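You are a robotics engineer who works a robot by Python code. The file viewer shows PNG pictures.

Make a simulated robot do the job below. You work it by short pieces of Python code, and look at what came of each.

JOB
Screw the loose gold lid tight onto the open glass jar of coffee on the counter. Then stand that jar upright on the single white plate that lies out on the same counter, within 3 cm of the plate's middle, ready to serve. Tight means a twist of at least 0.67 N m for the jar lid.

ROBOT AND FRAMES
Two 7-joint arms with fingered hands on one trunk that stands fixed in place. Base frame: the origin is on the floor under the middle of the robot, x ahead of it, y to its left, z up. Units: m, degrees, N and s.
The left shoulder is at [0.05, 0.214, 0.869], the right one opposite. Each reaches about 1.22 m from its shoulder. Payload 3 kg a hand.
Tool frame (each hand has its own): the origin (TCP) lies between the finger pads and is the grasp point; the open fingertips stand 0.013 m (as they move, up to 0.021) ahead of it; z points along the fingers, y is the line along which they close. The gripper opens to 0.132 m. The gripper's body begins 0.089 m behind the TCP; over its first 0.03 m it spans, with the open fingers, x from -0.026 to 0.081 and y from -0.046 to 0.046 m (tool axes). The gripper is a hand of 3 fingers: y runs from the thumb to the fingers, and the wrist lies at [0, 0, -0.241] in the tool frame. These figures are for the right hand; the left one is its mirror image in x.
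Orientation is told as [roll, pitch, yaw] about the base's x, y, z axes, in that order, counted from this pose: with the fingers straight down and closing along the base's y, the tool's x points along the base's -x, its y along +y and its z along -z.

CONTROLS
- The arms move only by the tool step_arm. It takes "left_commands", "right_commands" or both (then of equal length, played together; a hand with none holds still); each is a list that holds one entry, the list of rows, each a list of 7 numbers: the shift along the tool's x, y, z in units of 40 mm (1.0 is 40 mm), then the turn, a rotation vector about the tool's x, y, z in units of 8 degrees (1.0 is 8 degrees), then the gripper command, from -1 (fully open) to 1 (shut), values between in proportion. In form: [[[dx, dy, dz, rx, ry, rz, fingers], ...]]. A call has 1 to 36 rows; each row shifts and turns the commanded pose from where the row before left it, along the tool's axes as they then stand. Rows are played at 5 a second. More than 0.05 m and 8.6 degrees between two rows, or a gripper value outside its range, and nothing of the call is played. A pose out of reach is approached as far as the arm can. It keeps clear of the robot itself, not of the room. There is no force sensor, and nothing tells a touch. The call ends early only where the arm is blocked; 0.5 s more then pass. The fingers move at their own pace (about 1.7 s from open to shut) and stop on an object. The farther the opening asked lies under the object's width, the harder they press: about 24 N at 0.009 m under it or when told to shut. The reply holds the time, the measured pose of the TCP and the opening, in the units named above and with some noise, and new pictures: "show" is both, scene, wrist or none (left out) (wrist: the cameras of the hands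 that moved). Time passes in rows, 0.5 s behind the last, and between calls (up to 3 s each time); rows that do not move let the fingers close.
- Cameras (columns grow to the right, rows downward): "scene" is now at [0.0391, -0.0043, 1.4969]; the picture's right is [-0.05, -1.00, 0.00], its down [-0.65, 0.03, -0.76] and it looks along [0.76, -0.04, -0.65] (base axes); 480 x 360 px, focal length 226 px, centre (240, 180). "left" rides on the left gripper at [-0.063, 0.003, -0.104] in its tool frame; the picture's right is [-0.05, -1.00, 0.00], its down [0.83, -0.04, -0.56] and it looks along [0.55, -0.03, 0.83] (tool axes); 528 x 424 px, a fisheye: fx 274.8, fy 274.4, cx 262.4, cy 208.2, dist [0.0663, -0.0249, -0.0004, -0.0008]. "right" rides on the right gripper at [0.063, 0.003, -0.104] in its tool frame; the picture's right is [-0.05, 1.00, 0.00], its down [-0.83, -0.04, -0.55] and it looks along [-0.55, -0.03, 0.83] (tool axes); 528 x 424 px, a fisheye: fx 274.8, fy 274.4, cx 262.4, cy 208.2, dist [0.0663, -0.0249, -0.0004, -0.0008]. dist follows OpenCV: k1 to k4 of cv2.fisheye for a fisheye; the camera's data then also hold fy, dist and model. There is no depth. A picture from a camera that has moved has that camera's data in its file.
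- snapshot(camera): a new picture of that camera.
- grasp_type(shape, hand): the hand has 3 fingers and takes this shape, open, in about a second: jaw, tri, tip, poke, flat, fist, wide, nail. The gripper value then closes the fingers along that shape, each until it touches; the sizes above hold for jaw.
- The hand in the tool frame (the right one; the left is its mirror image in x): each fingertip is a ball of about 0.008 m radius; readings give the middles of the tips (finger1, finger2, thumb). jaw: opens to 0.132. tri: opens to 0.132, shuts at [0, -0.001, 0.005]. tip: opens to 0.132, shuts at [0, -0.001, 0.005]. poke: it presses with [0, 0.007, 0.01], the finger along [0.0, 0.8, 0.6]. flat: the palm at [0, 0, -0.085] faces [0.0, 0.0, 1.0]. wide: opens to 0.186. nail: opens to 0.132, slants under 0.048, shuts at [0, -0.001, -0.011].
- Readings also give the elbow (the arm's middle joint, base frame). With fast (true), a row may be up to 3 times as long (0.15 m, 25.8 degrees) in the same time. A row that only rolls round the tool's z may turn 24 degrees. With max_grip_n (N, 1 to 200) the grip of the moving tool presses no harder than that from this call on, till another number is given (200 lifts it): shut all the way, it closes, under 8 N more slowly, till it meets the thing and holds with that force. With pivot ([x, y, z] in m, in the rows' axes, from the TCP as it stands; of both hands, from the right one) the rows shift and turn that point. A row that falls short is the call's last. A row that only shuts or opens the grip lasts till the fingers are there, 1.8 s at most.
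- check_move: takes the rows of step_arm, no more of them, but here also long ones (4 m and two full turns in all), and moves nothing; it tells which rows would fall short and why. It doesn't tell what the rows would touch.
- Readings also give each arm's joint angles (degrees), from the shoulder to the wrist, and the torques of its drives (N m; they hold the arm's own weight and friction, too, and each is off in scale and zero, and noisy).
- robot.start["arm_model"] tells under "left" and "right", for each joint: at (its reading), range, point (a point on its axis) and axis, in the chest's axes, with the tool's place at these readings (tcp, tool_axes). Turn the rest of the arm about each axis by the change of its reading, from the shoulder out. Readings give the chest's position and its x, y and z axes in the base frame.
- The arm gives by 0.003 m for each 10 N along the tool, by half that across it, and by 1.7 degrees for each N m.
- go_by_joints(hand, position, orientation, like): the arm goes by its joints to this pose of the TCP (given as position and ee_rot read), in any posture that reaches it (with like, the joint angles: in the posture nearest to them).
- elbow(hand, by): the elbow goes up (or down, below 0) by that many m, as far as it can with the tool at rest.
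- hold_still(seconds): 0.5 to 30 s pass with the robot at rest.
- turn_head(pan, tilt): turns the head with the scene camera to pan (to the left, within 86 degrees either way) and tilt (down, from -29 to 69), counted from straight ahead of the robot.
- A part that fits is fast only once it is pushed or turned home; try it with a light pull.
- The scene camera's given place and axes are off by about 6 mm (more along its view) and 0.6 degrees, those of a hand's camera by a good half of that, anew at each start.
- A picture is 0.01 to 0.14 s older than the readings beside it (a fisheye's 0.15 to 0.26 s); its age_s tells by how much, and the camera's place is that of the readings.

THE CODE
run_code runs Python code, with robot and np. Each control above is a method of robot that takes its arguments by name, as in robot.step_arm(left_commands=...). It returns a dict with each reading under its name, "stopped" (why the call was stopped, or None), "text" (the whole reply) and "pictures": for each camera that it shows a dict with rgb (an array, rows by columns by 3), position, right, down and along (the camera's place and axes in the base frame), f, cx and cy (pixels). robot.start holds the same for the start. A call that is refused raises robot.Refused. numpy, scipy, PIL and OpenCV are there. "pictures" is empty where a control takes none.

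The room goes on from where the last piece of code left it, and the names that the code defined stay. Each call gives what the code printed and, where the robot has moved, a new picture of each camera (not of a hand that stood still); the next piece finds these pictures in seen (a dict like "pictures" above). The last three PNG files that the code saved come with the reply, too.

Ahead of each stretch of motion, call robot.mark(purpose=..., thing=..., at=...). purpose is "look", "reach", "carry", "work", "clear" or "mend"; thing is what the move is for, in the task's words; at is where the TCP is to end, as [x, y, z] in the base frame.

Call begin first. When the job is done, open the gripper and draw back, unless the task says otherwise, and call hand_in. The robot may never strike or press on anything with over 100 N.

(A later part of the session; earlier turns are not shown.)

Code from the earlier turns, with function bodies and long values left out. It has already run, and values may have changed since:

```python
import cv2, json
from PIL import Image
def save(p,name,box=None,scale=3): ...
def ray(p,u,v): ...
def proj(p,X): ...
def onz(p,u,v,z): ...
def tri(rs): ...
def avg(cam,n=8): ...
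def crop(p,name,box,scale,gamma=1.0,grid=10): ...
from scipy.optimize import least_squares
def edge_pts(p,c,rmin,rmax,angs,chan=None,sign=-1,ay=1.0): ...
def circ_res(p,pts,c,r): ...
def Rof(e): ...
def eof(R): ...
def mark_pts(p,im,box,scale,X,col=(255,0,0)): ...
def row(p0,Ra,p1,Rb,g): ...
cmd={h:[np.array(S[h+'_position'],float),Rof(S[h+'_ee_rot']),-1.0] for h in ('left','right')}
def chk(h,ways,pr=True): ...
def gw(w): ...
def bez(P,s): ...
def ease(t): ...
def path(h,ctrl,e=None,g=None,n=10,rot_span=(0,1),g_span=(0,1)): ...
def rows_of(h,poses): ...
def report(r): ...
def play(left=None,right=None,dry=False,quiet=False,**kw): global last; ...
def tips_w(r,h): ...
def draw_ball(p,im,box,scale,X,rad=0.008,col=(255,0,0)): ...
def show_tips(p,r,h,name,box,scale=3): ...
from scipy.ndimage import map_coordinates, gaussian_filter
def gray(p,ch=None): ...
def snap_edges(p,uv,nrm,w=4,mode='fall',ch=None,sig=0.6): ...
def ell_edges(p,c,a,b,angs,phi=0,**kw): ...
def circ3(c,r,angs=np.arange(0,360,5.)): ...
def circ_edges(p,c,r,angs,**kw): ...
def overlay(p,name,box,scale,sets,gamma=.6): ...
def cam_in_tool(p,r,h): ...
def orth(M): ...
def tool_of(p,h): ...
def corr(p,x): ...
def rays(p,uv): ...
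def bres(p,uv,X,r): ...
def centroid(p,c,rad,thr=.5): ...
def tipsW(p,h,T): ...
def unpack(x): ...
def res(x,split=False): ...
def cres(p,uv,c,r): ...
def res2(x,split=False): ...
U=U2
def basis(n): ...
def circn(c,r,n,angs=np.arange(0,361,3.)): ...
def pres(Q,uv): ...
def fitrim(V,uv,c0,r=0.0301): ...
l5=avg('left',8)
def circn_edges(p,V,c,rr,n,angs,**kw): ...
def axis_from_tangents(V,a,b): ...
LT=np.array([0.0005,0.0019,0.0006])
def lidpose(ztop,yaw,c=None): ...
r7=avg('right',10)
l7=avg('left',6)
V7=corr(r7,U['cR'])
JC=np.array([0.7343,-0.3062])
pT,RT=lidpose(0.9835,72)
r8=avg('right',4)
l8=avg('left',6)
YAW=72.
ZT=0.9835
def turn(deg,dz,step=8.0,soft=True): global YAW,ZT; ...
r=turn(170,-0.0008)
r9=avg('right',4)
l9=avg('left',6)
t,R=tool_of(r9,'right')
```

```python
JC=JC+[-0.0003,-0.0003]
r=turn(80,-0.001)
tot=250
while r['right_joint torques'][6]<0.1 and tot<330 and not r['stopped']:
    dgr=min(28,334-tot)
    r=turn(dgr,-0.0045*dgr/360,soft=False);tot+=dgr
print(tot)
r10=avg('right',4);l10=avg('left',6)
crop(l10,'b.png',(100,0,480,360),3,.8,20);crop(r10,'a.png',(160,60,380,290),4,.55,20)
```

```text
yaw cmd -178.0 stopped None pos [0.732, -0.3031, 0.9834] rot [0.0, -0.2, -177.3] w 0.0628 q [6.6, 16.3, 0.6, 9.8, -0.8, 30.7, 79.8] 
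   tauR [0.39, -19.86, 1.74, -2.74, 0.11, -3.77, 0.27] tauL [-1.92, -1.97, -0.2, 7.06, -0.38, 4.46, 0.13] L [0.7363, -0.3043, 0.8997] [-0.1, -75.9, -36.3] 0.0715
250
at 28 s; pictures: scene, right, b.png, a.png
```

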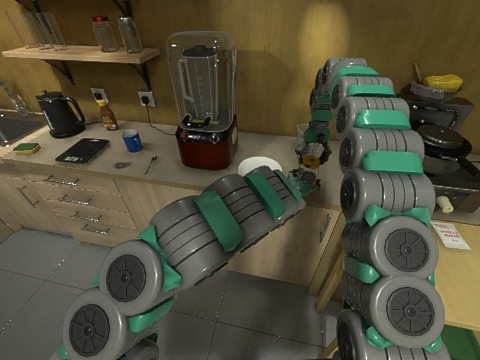

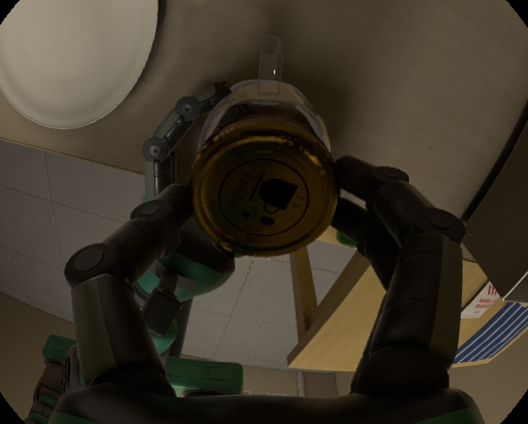

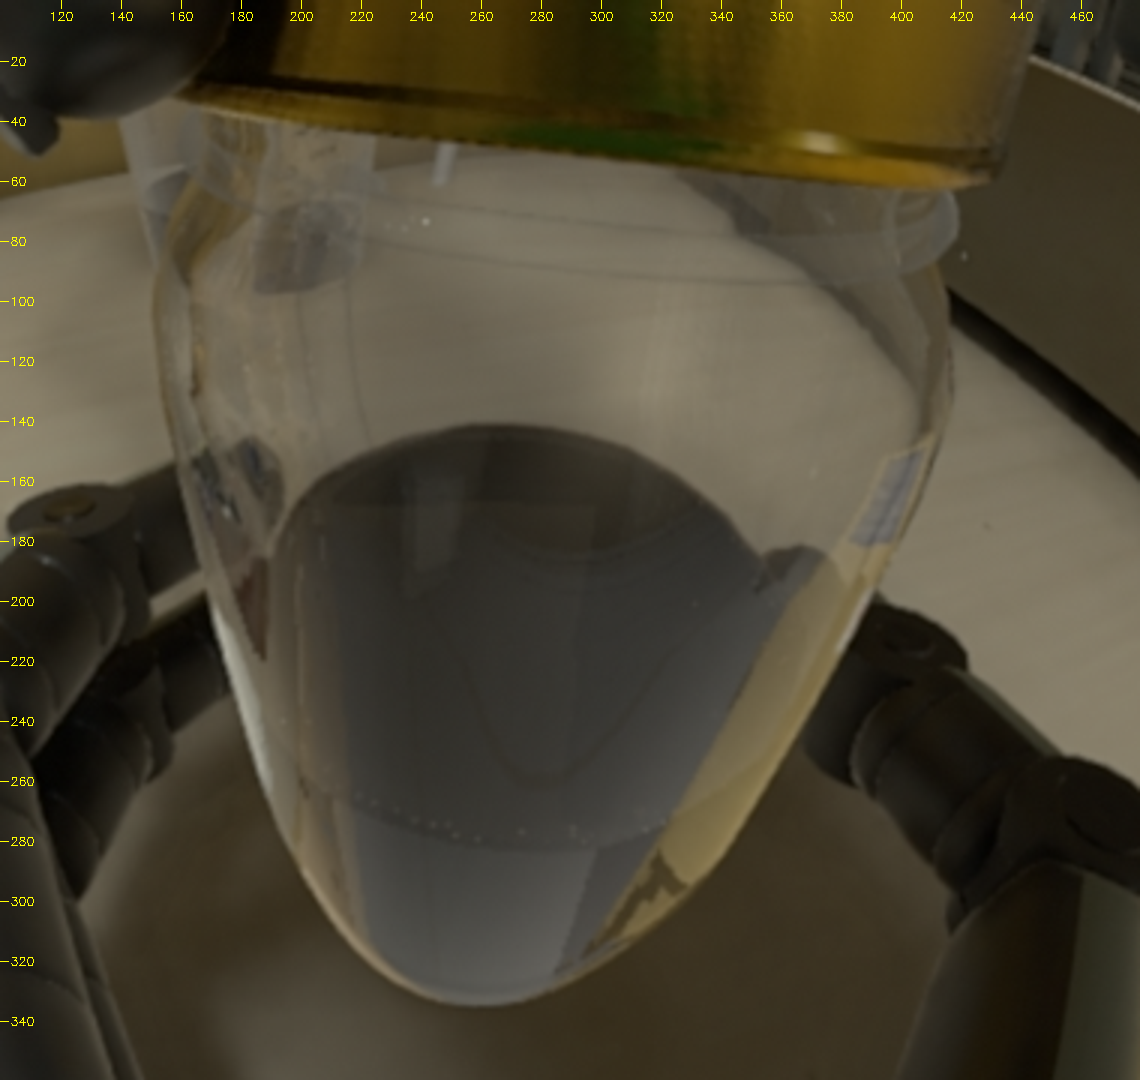

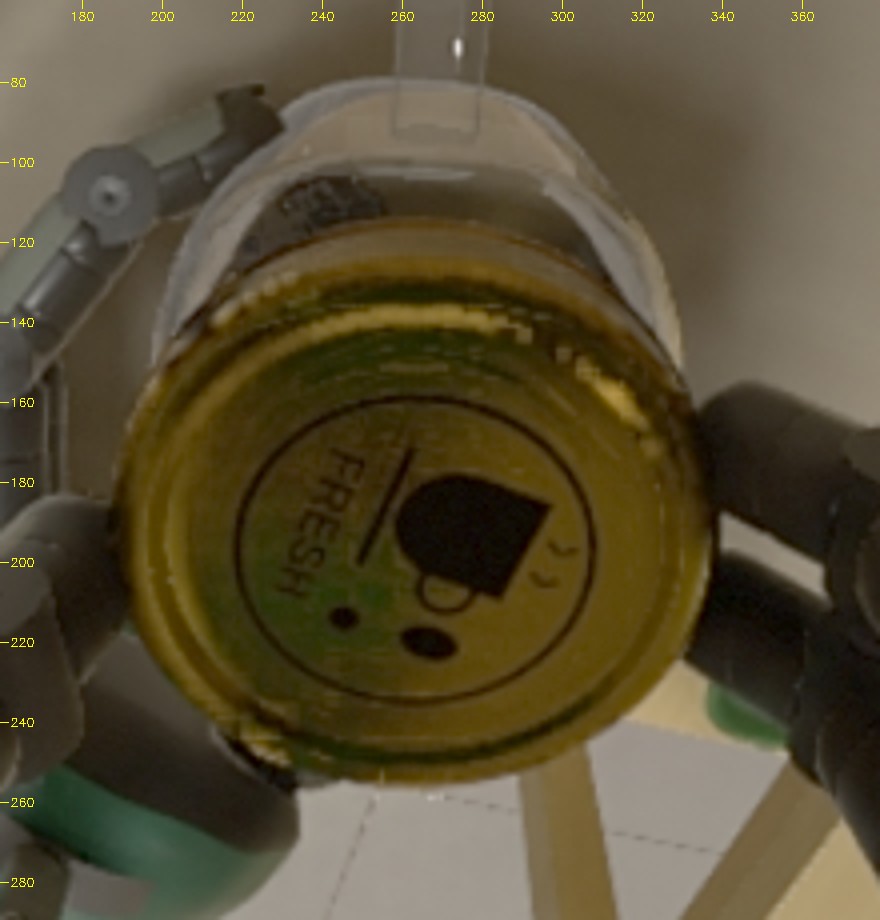

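```python
hist=[]
for i in range(3):
    r=turn(10,-0.0001,soft=False);tot+=10
    lag=(r['right_ee_rot'][2]-YAW+180)%360-180
    hist.append((tot,r['right_joint torques'][6],lag));print(hist[-1])
    if r['right_joint torques'][6]>0.85 or r['stopped']: break
r11=avg('right',4);l11=avg('left',6)
crop(l11,'b.png',(100,0,480,360),3,.8,20);crop(r11,'a.png',(160,20,380,290),4,.55,20)
```

```text
yaw cmd -188.0 stopped None pos [0.7325, -0.3026, 0.9834] rot [0.0, -0.2, 173.5] w 0.0628 q [6.3, 16.4, 0.7, 9.6, -1.0, 30.9, 89.0] 
   tauR [2.29, -20.5, 2.92, -5.76, -0.43, -2.72, 0.63] tauL [-1.98, -2.03, -0.01, 7.55, -0.15, 4.58, 0.28] L [0.7361, -0.3045, 0.8997] [0.2, -75.9, -37.1] 0.0717
(260, 0.63, 1.5)
yaw cmd -198.0 stopped None pos [0.7345, -0.3035, 0.9848] rot [-0.1, 0.2, 164.0] w 0.0629 q [6.1, 16.4, 1.0, 9.7, -1.1, 30.7, 98.5] 
   tauR [2.42, -15.28, 3.21, -4.19, -0.36, -3.19, 0.93] tauL [-1.83, -1.65, 0.26, 9.69, -0.07, 5.34, 0.32] L [0.7345, -0.307, 0.899] [0.5, -76.1, -38.3] 0.0718
(270, 0.93, 2.0)
at 29 s; pictures: scene, right, b.png, a.png
```

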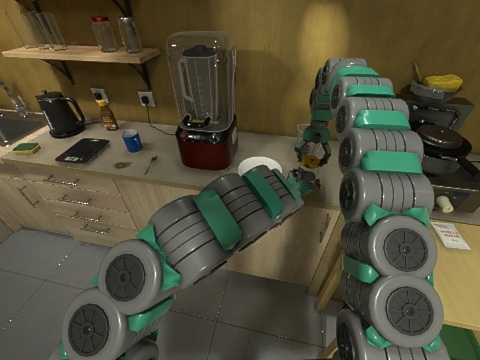

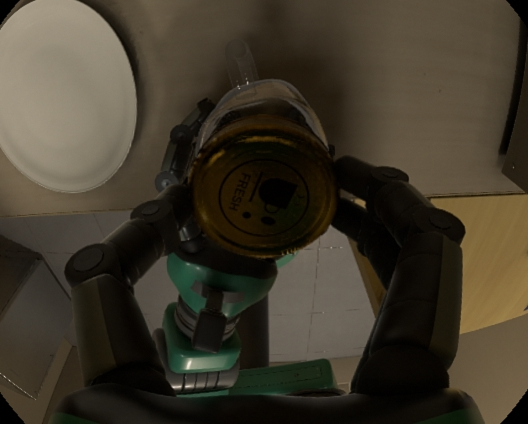

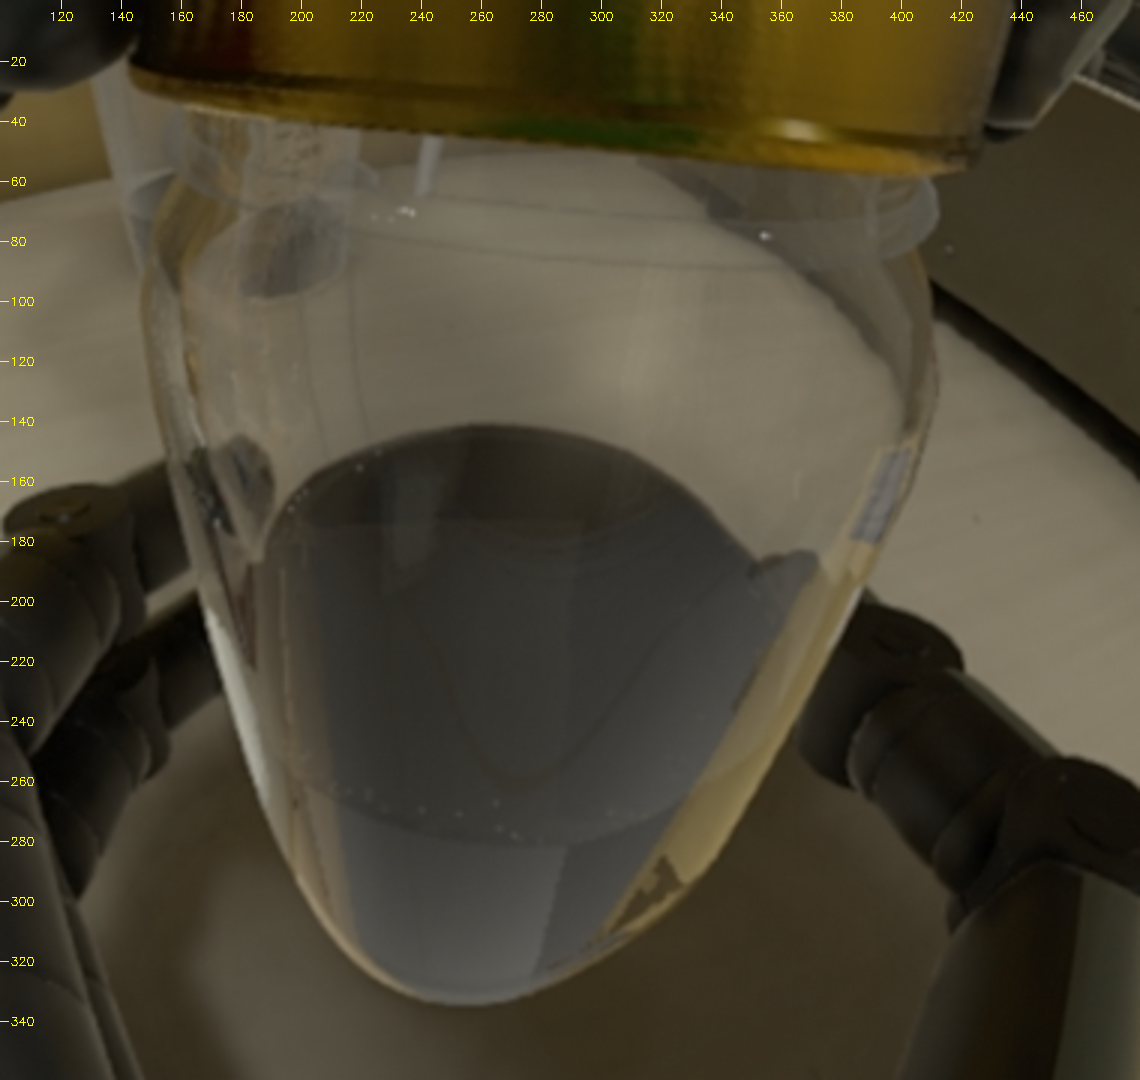

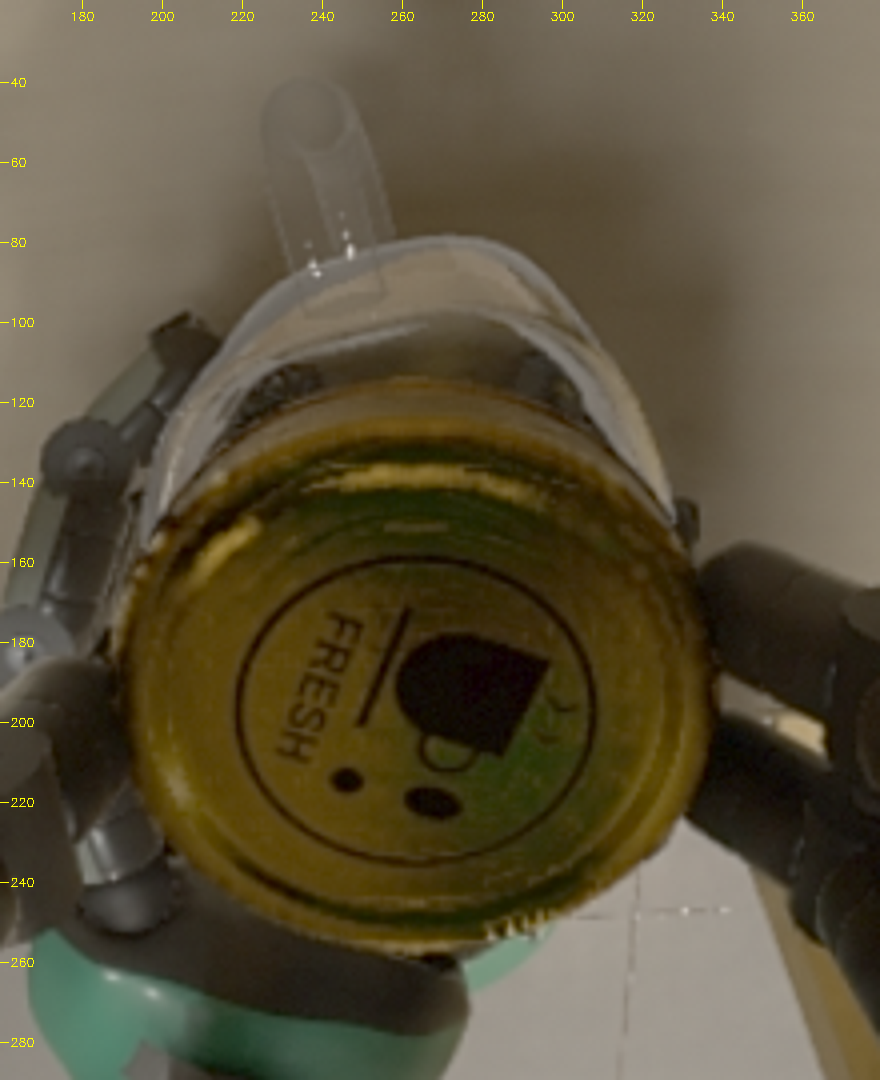

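```python
pR,RR,gR=cmd['right']
robot.mark(purpose='clear',thing='gold lid',at=[0.70,-0.39,1.065])
P=[(pR,RR,gw(0.06)),(pR,RR,gw(0.075)),(pR,RR,gw(0.09)),(pR,RR,gw(0.092))]
sv=cmd['right'];cmd['right']=[pR,RR,gw(0.092)]
P+=path('right',[pR+[0,0,.06],(0.725,-0.33,1.06),(0.70,-0.39,1.065)],None,gw(0.11),n=9,g_span=(.4,1))
cmd['right']=sv
play(None,P,dry=True)
r=play(None,P)
r12=avg('right',8);l12=avg('left',6)
crop(l12,'b.png',(100,0,480,360),3,.8,20);crop(r12,'a.png',(0,0,528,424),2.4,.6,20)
```

```text
right_commands 13 max step 0.021753492977071708 0.0
every row is in reach
right fingertips at the last pose, as now bent (base frame): [[0.7, -0.432, 1.062], [0.678, -0.424, 1.062], [0.714, -0.352, 1.063]]
t 34.0 stopped None
left [0.7343, -0.305, 0.8994] [0.0, -75.9, -36.3] w 0.0711 | err mm [-0.7  0.   2.6] deg [ 0.06  0.08 -0.3 ]
   q [-22.5, 16.7, -20.1, 24.7, 15.4, -15.4, 108.1] tau [-0.92, -6.05, 1.35, 5.37, 0.07, 2.97, 0.05] elb [0.3623, -0.0949, 1.1647] tips [[-0.0116, 0.0425, 0.0046], [0.0125, 0.0438, 0.0054], [-0.0003, -0.0449, 0.0042]]
right [0.7016, -0.3898, 1.067] [-0.1, 0.0, 162.1] w 0.1092 | err mm [1.6 0.2 2. ] deg [ 0.23 -0.13  0.1 ]
   q [10.1, 15.7, 3.0, 6.6, -4.1, 35.4, 92.2] tau [0.68, -20.98, -0.08, -4.06, -0.03, -0.08, -0.08] elb [0.459, -0.3234, 1.3571] tips [[0.0124, 0.0628, 0.0058], [-0.0118, 0.063, 0.006], [0.0, -0.0639, 0.0045]]
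at 34 s; pictures: scene, right, b.png, a.png
```

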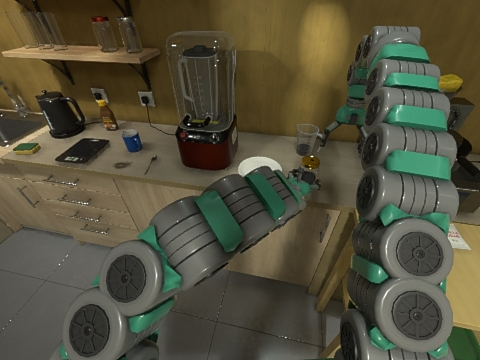

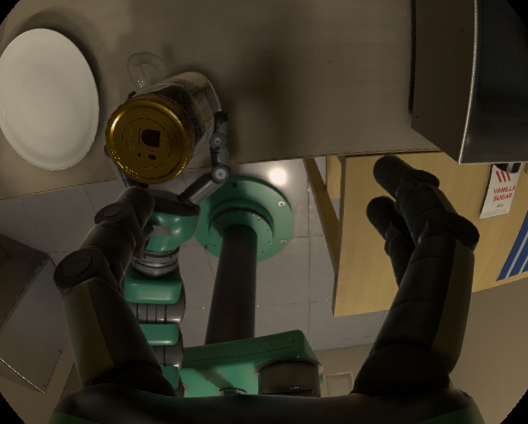

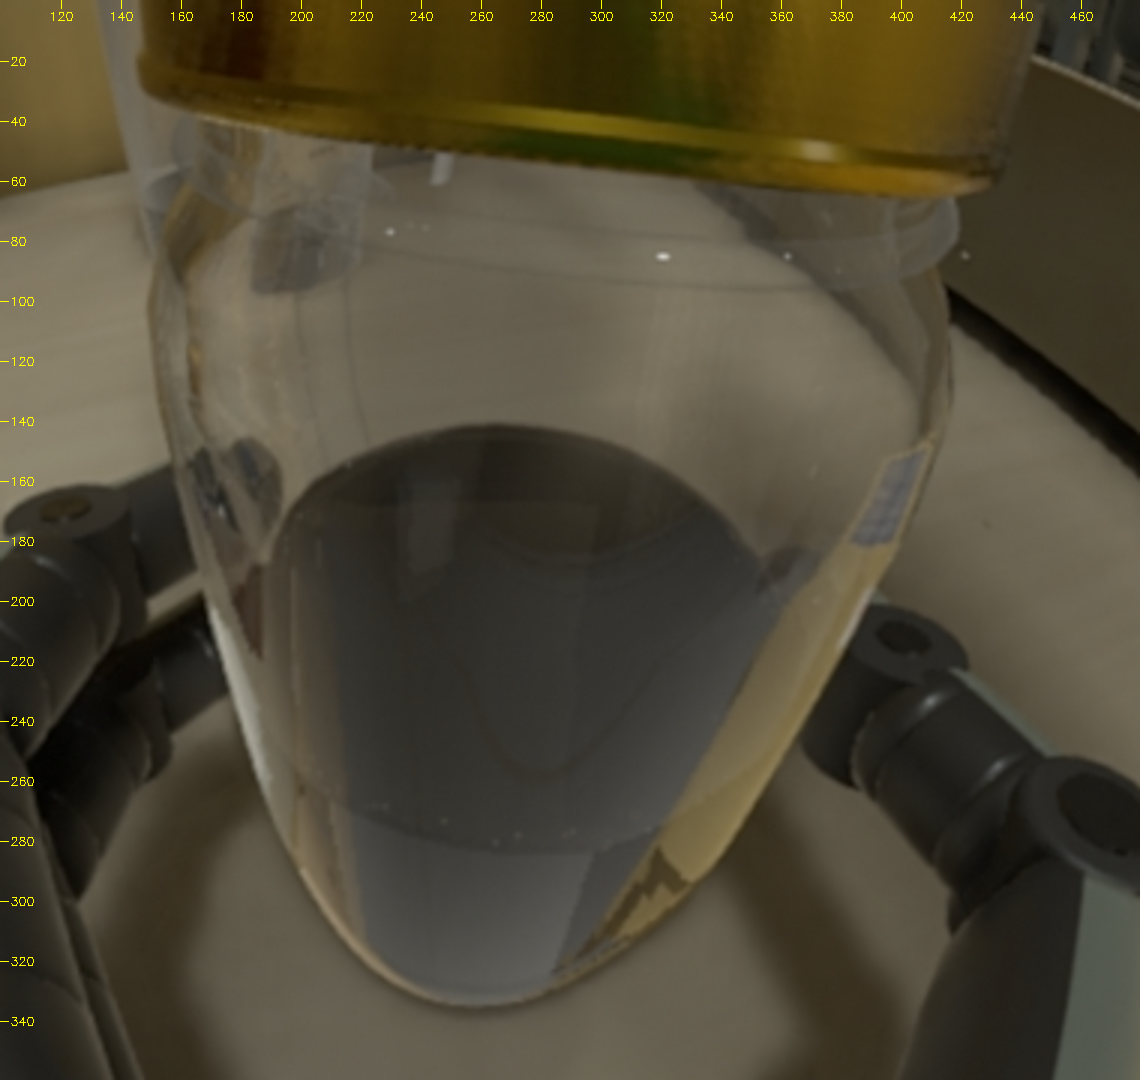

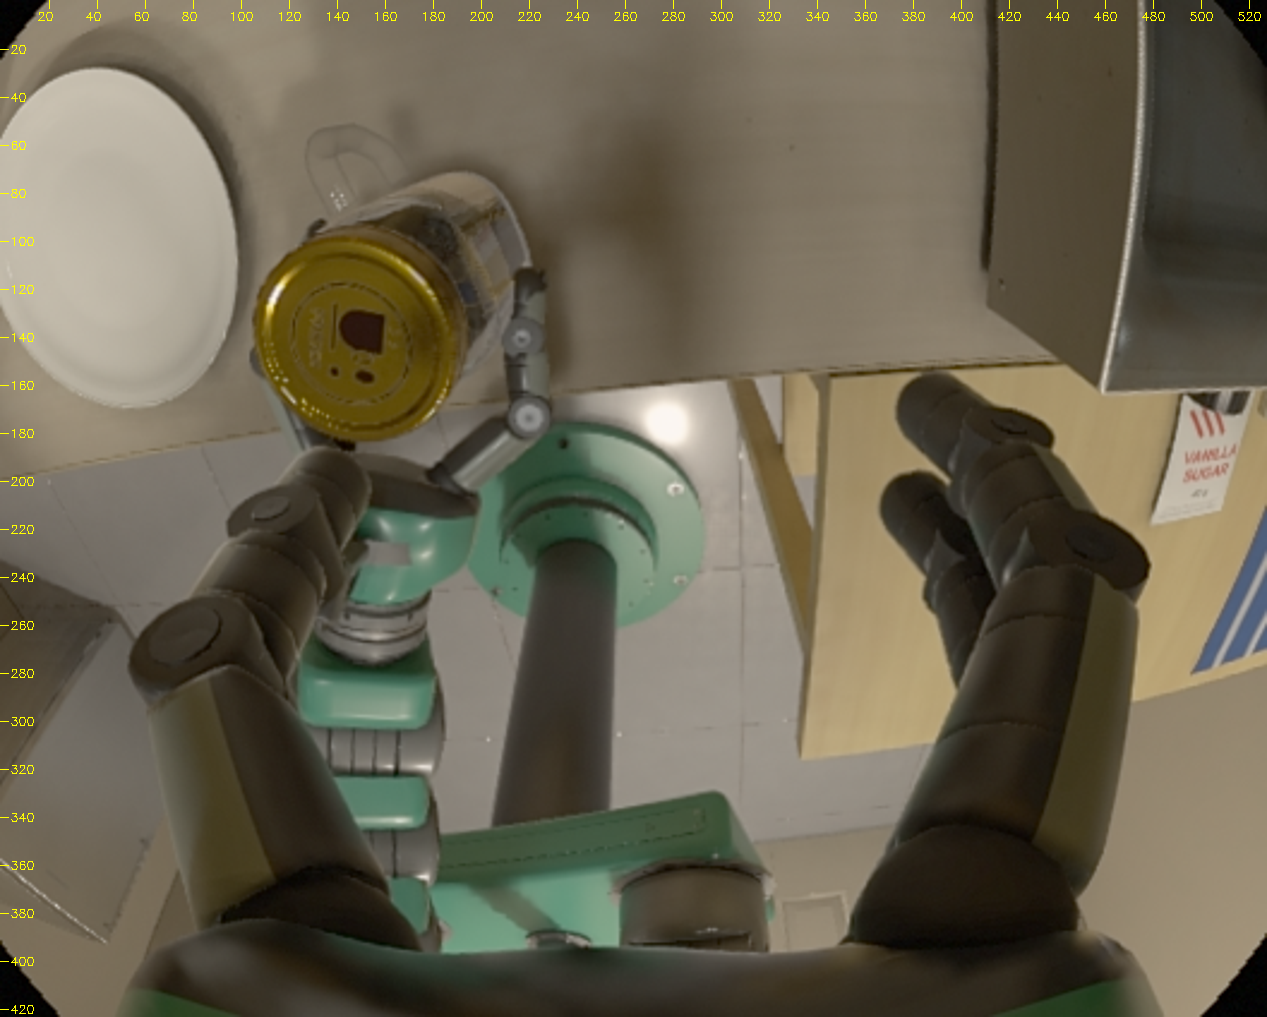

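```python
V11=corr(r11,U['cR']);V12=corr(r12,U['cR'])
def ang(V,a,b,z):
    d=onz(V,*b,z)-onz(V,*a,z);return np.degrees(np.arctan2(d[1],d[0]))
print('print line before release',ang(V11,(261.3,171.5),(249.6,200.7),.984),'after',ang(V12,(138.7,127),(138.8,145),.984))
g=fitrim(V12,ell_edges(r12,(146,142.5),24.5,25.3,np.arange(0,360,15.),w=2.5,mode='abs'),[.734,-.306,.984],U['ring'][3]);print(g.x,np.std(g.fun))
print('plate',U['plate'])
pe=circ_edges(V12,U['plate'][:3],U['plate'][3],np.r_[np.arange(-190,20,10.)],w=4)
g=least_squares(lambda q:cres(V12,pe,[q[0],q[1],U['plate'][2]],U['plate'][3]),U['plate'][:2],x_scale=.001,loss='soft_l1');print('plate now',g.x,np.median(np.abs(g.fun)))
PL=U['plate'][:2]
pL=cmd['left'][0]
L=path('left',[pL+[0,0,.075],(0.76,-0.26,0.965),(PL[0]-.005,PL[1]-.01,0.955),(*PL,0.94),(*PL,0.9105)],(0,-75,-25),n=19,rot_span=(0.15,0.9))
for p,R,g in L[::2]: print(p,'jar to rim',round(np.linalg.norm(p[:2]-PL)-0.1,3),'bottom over rim',round(p[2]-0.8985-0.02,3))
play(L,None,dry=True)
```

```text
print line before release 141.04051110169175 after 148.16099662699884
[ 0.7327 -0.3042  0.9816  0.091  -0.0386] 0.9298255642850388
plate [ 0.8371 -0.1222  0.869   0.0998]
plate now [ 0.8342 -0.1237] 0.058755346432341884
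[ 0.735  -0.305   0.8993] jar to rim 0.109 bottom over rim -0.019
[ 0.7359 -0.3033  0.9166] jar to rim 0.107 bottom over rim -0.002
[ 0.742  -0.2924  0.939 ] jar to rim 0.095 bottom over rim 0.021
[ 0.7586 -0.2628  0.9538] jar to rim 0.061 bottom over rim 0.035
[ 0.7851 -0.2155  0.9562] jar to rim 0.007 bottom over rim 0.038
[ 0.8121 -0.1673  0.9493] jar to rim -0.048 bottom over rim 0.031
[ 0.8294 -0.1361  0.9374] jar to rim -0.084 bottom over rim 0.019
[ 0.8359 -0.1244  0.9245] jar to rim -0.098 bottom over rim 0.006
[ 0.837  -0.1223  0.9144] jar to rim -0.1 bottom over rim -0.004
[ 0.8371 -0.1222  0.9105] jar to rim -0.1 bottom over rim -0.008
left_commands 19 max step 0.029194959084231486 1.2084089559364763
every row is in reach
left fingertips at the last pose, as now bent (base frame): [[0.862, -0.087, 0.921], [0.856, -0.083, 0.898], [0.821, -0.165, 0.909]]
at 34 s; pictures: scene
```

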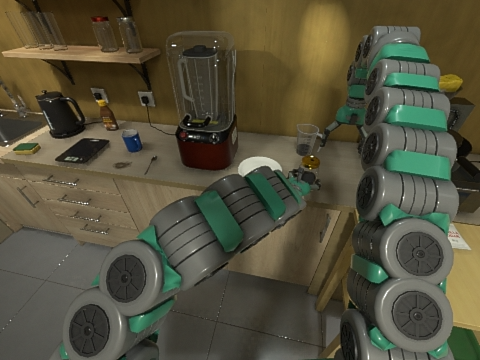

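```python
def rectify(p,V,c,z,half=0.025,n=300,ch=None):
    xs=np.linspace(-half,half,n);X,Y=np.meshgrid(xs,xs)
    P=np.c_[c[0]-Y.ravel(),c[1]-X.ravel(),np.full(n*n,z)]
    uv=proj(V,P).astype(np.float32)
    return cv2.remap(np.asarray(p['rgb']).astype(np.float32),uv[:,0].reshape(n,n),uv[:,1].reshape(n,n),cv2.INTER_CUBIC)
def lid_angle(p,z=.9835):
    V=corr(p,U['cR']);c=np.array([.734,-.305])
    for it in range(3):
        e=circ_edges(p if False else dict(V,rgb=p['rgb']),[*c,z],U['ring'][3],np.arange(0,360,10.),w=3 if it==0 else 1.5,mode='dark' if p is not r12 else 'abs')
        c=least_squares(lambda q:cres(V,e,[q[0],q[1],z],U['ring'][3]),c,x_scale=.001,loss='soft_l1',f_scale=.4).x
    return rectify(p,V,c,z),c
ims={};cs={}
for k,p in (('r10',r10),('r11',r11),('r12',r12)):
    ims[k],cs[k]=lid_angle(p)
def norm_(im):
    g=im[...,1];g=np.log(np.maximum(g,1)+8);g=g-gaussian_filter(g,25);return gaussian_filter(g,2).astype(np.float32)
mask=(np.hypot(*np.meshgrid(np.arange(300)-149.5,np.arange(300)-149.5))<105)
def reg(a,b):
    A=norm_(a);B=norm_(b)
    def f(q):
        M=cv2.getRotationMatrix2D((149.5,149.5),q[0],q[3]);M[:,2]+=q[1:3]
        w=cv2.warpAffine(A,M,(300,300),flags=cv2.INTER_CUBIC)[mask];v=B[mask]
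        return -np.corrcoef(w,v)[0,1]
    from scipy.optimize import minimize
    best=min((minimize(f,[a0,0,0,1],method='Powell') for a0 in (-15,0,7)),key=lambda o:o.fun);return best.x,best.fun
print(cs);print('r10->r11 (ccw +)',reg(ims['r10'],ims['r11']));print('r11->r12',reg(ims['r11'],ims['r12']))
top=np.hstack([ims[k] for k in ims]);top=(255*(top.clip(0,255)/255)**.5).astype(np.uint8)
bot=np.hstack([rectify(p,corr(p,U['cR']),cs[k]+[0.03,0],0.94,0.06,300) for k,p in (('r10',r10),('r11',r11),('r12',r12))]);bot=(255*((bot-20).clip(0,110)/110)).astype(np.uint8)
Image.fromarray(np.vstack([top,bot])).resize((1350,900),Image.BICUBIC).save('a.png')
Image.fromarray(np.vstack([np.hstack([crop(p,'t.png',(180,250,360,350),3,.7,20) for p in (l10,l11)]),np.hstack([crop(p,'t.png',(180,250,360,350),3,.7,20) for p in (l12,l5)])])).save('b.png')
import os;os.remove('t.png')
```

```text
{'r10': array([ 0.7326, -0.3053]), 'r11': array([ 0.7338, -0.3044]), 'r12': array([ 0.7329, -0.305 ])}
r10->r11 (ccw +) (array([-16.7501,  -0.3328,   0.415 ,   1.0099]), np.float64(-0.9308164527850002))
r11->r12 (array([4.1348, 4.3976, 2.2988, 0.9695]), np.float64(-0.8024192667148564))
at 34 s; pictures: a.png, b.png
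```

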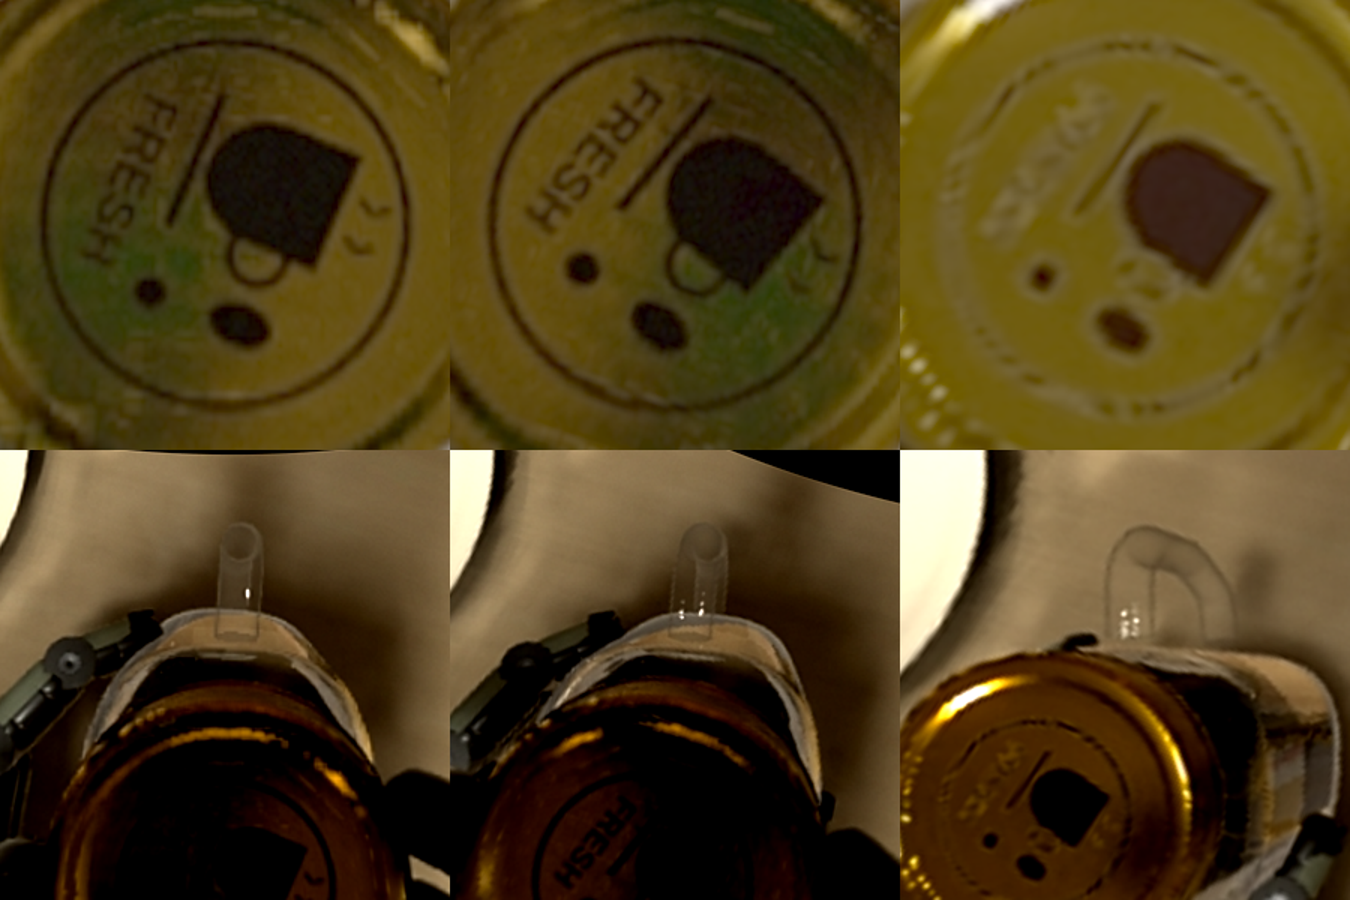

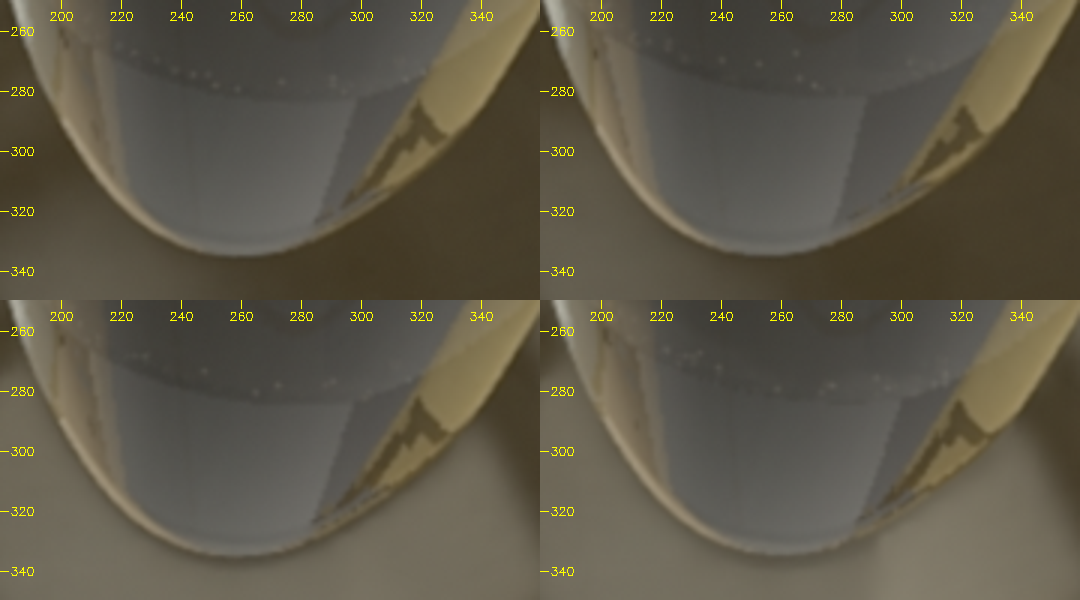

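```python
robot.mark(purpose='carry',thing='closed jar onto the white plate',at=[float(PL[0]),float(PL[1]),0.906])
r=play(L,None)
l13=avg('left',8);r13=avg('right',8)
t,R=tool_of(l13,'left');print(t,eof(R))
W13=corr(l13,U['cL'])
overlay(W13,'a.png',(0,0,528,424),2.4,[proj(W13,circ3(U['plate'][:3],U['plate'][3]))],.7)
crop(r13,'b.png',(0,0,160,200),6,.7,20)
```

```text
t 38.1 stopped None
left [0.836, -0.1226, 0.9103] [-0.2, -75.0, -24.9] w 0.0708 | err mm [-1.1 -0.4 -0.2] deg [-0.05  0.02 -0.09]
   q [-10.7, 16.2, -15.7, 25.4, 5.6, -15.7, 108.3] tau [0.37, -32.51, 4.23, -14.17, 0.93, -5.1, -0.09] elb [0.4358, 0.0119, 1.1808] tips [[-0.0116, 0.0425, 0.0046], [0.0116, 0.043, 0.0058], [0.0003, -0.0462, 0.0036]]
right [0.7017, -0.3896, 1.0669] [-0.1, 0.0, 162.2] w 0.1093 | err mm [1.7 0.4 1.9] deg [ 0.23 -0.13  0.2 ]
   q [10.1, 15.8, 3.0, 6.6, -4.1, 35.4, 92.2] tau [0.51, -20.94, 0.28, -3.92, 0.05, -0.11, -0.06] elb [0.459, -0.3234, 1.3571] tips [[0.0124, 0.0628, 0.0058], [-0.0118, 0.063, 0.006], [0.0, -0.0639, 0.0045]]
[ 0.8353 -0.1215  0.9089] [  0.0497 -74.9322 -25.2463]
at 38 s; pictures: scene, left, a.png, b.png
```

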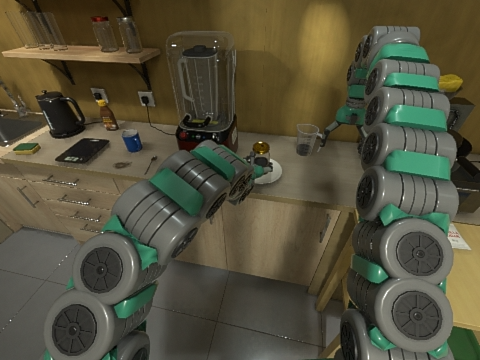

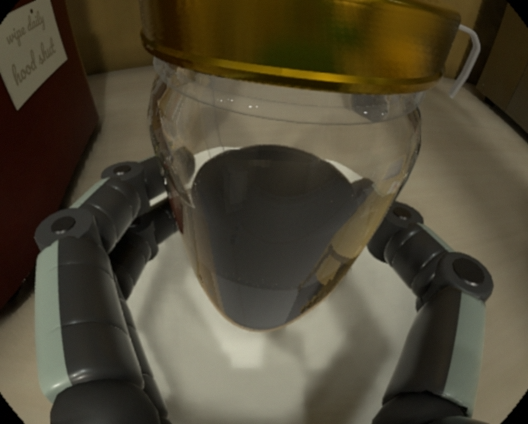

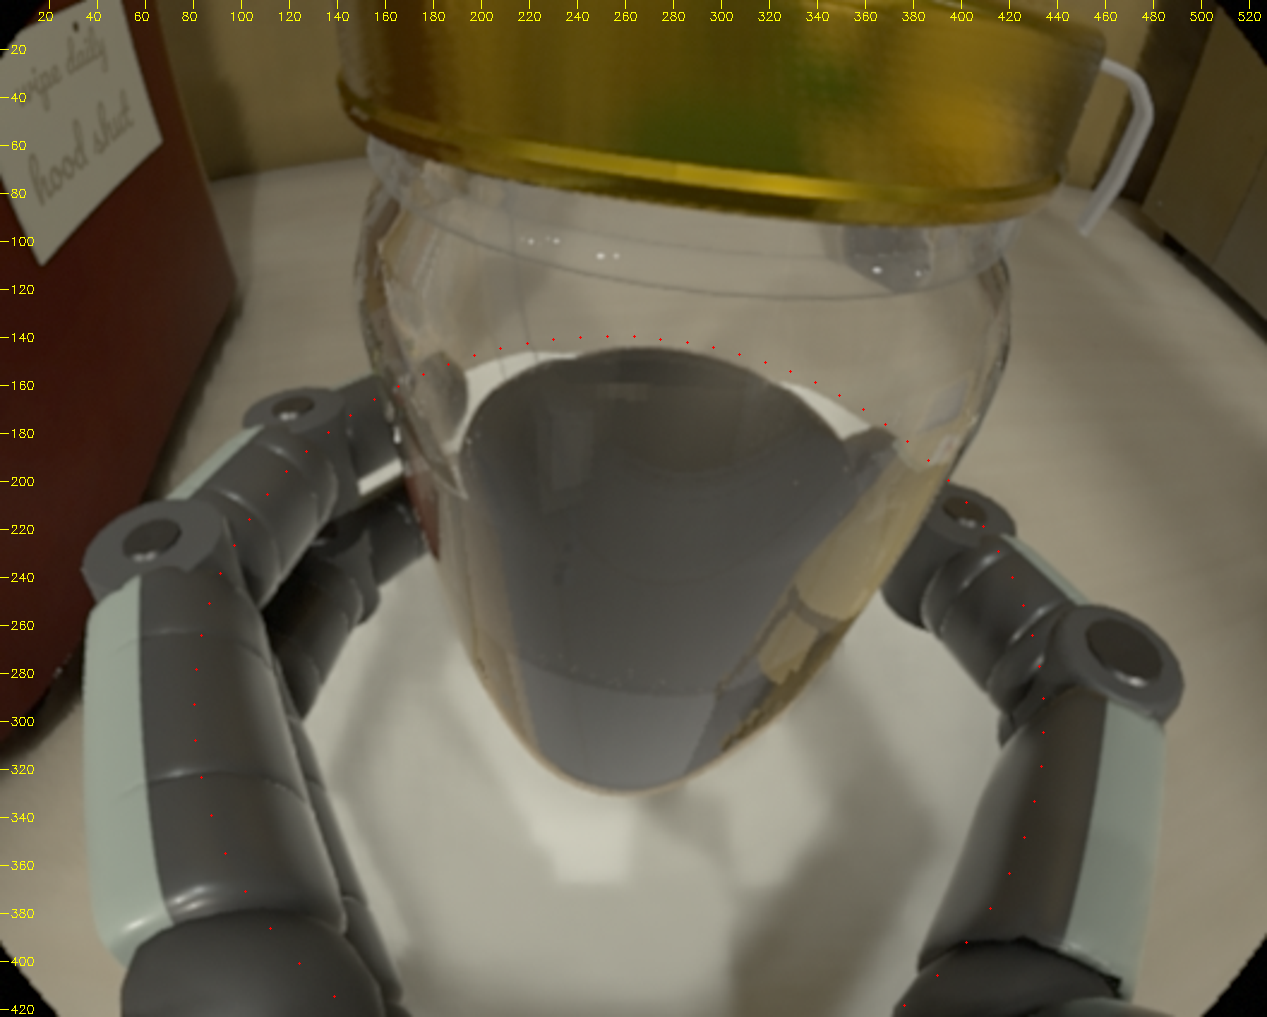

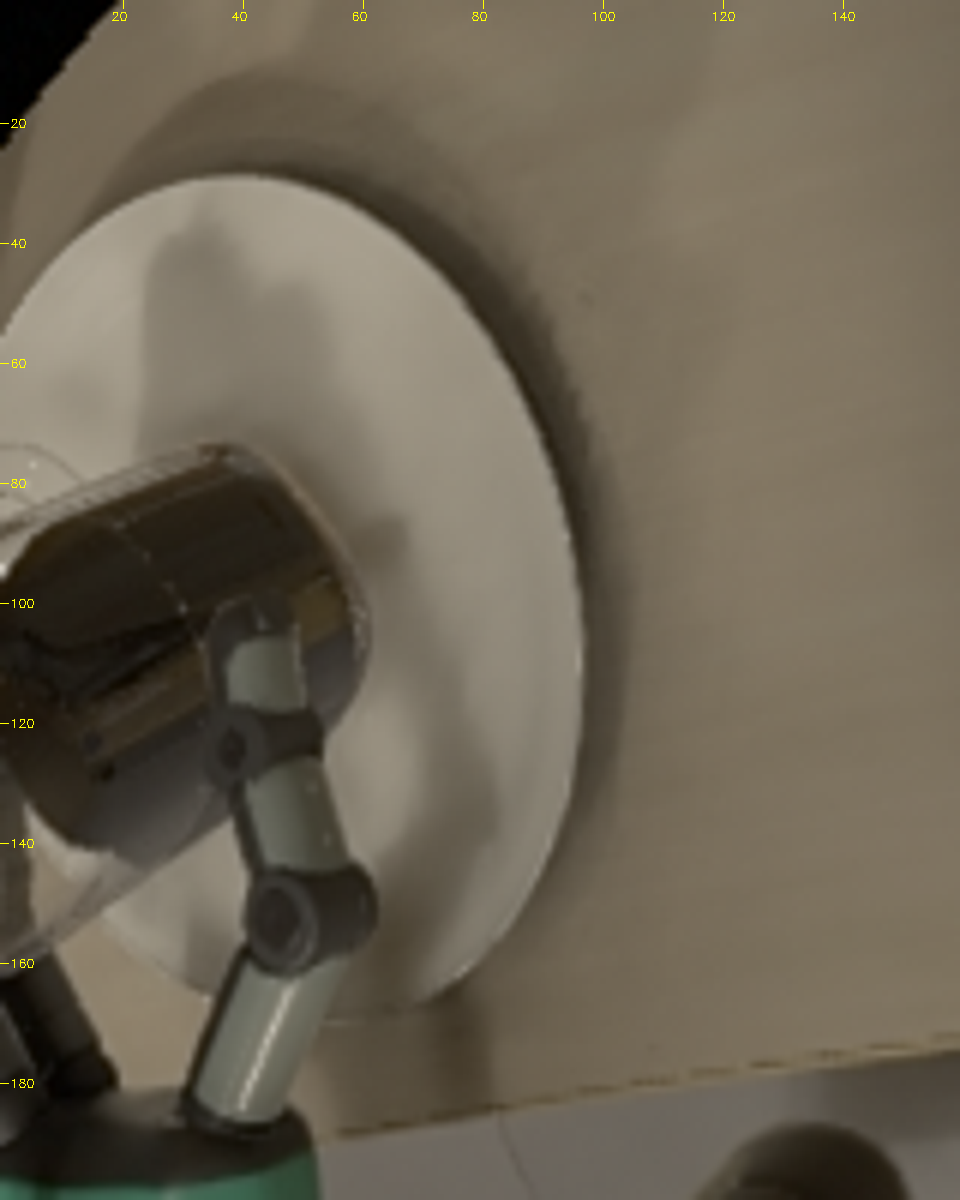

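```python
r=play(path('left',[(*PL,0.9045)],(0,-72.5,-25),n=4),None)
for i in range(3):
    if r['left_joint torques'][5]>-1.0 or r['stopped']: break
    r=play(path('left',[cmd['left'][0]-[0,0,0.0015]],None,n=1),None)
l14=avg('left',8);r14=avg('right',8)
W14=corr(l14,U['cL'])
t,R=tool_of(l14,'left');print(t,eof(R))
crop(l14,'a.png',(100,0,500,360),3,.7,20)
crop(r14,'b.png',(0,0,160,200),6,.7,20)
```

```text
t 39.4 stopped None
left [0.8366, -0.1233, 0.9047] [-0.4, -72.7, -24.8] w 0.0708 | err mm [-0.5 -1.1  0.2] deg [-0.19 -0.13 -0.18]
   q [-10.7, 16.1, -15.4, 25.1, 3.9, -14.5, 109.1] tau [0.4, -20.05, 3.16, -4.07, 0.58, -1.43, 0.0] elb [0.4377, 0.0103, 1.1905] tips [[-0.0116, 0.0425, 0.0046], [0.0116, 0.043, 0.0058], [0.0003, -0.0462, 0.0036]]
right [0.7016, -0.3897, 1.0669] [-0.1, 0.0, 162.2] w 0.1093 | err mm [1.6 0.3 1.9] deg [ 0.23 -0.13  0.2 ]
   q [10.1, 15.8, 3.0, 6.6, -4.1, 35.4, 92.2] tau [0.38, -20.78, 0.21, -3.84, 0.1, -0.03, -0.06] elb [0.459, -0.3234, 1.3571] tips [[0.0124, 0.0628, 0.0058], [-0.0118, 0.063, 0.006], [0.0, -0.0639, 0.0045]]
t 39.9 stopped None
left [0.8369, -0.1235, 0.9044] [-0.4, -72.7, -24.6] w 0.0707 | err mm [-0.2 -1.3  1.4] deg [-0.19 -0.13  0.02]
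   q [-10.7, 16.1, -15.4, 25.1, 4.0, -14.5, 109.0] tau [-0.39, -9.6, 1.88, 3.27, 0.26, 2.48, 0.03] elb [0.4378, 0.011, 1.1903] tips [[-0.0116, 0.0425, 0.0046], [0.0116, 0.043, 0.0058], [0.0003, -0.0462, 0.0036]]
right [0.7016, -0.3896, 1.067] [-0.1, 0.0, 162.2] w 0.1093 | err mm [1.6 0.4 2. ] deg [ 0.23 -0.13  0.2 ]
   q [10.1, 15.8, 3.0, 6.6, -4.1, 35.4, 92.2] tau [0.42, -20.65, 0.15, -3.8, 0.05, -0.03, -0.08] elb [0.459, -0.3234, 1.3571] tips [[0.0124, 0.0628, 0.0058], [-0.0118, 0.063, 0.006], [0.0, -0.0639, 0.0045]]
[ 0.8363 -0.122   0.9047] [ -0.2846 -72.6039 -24.8479]
at 40 s; pictures: scene, left, a.png, b.png
```

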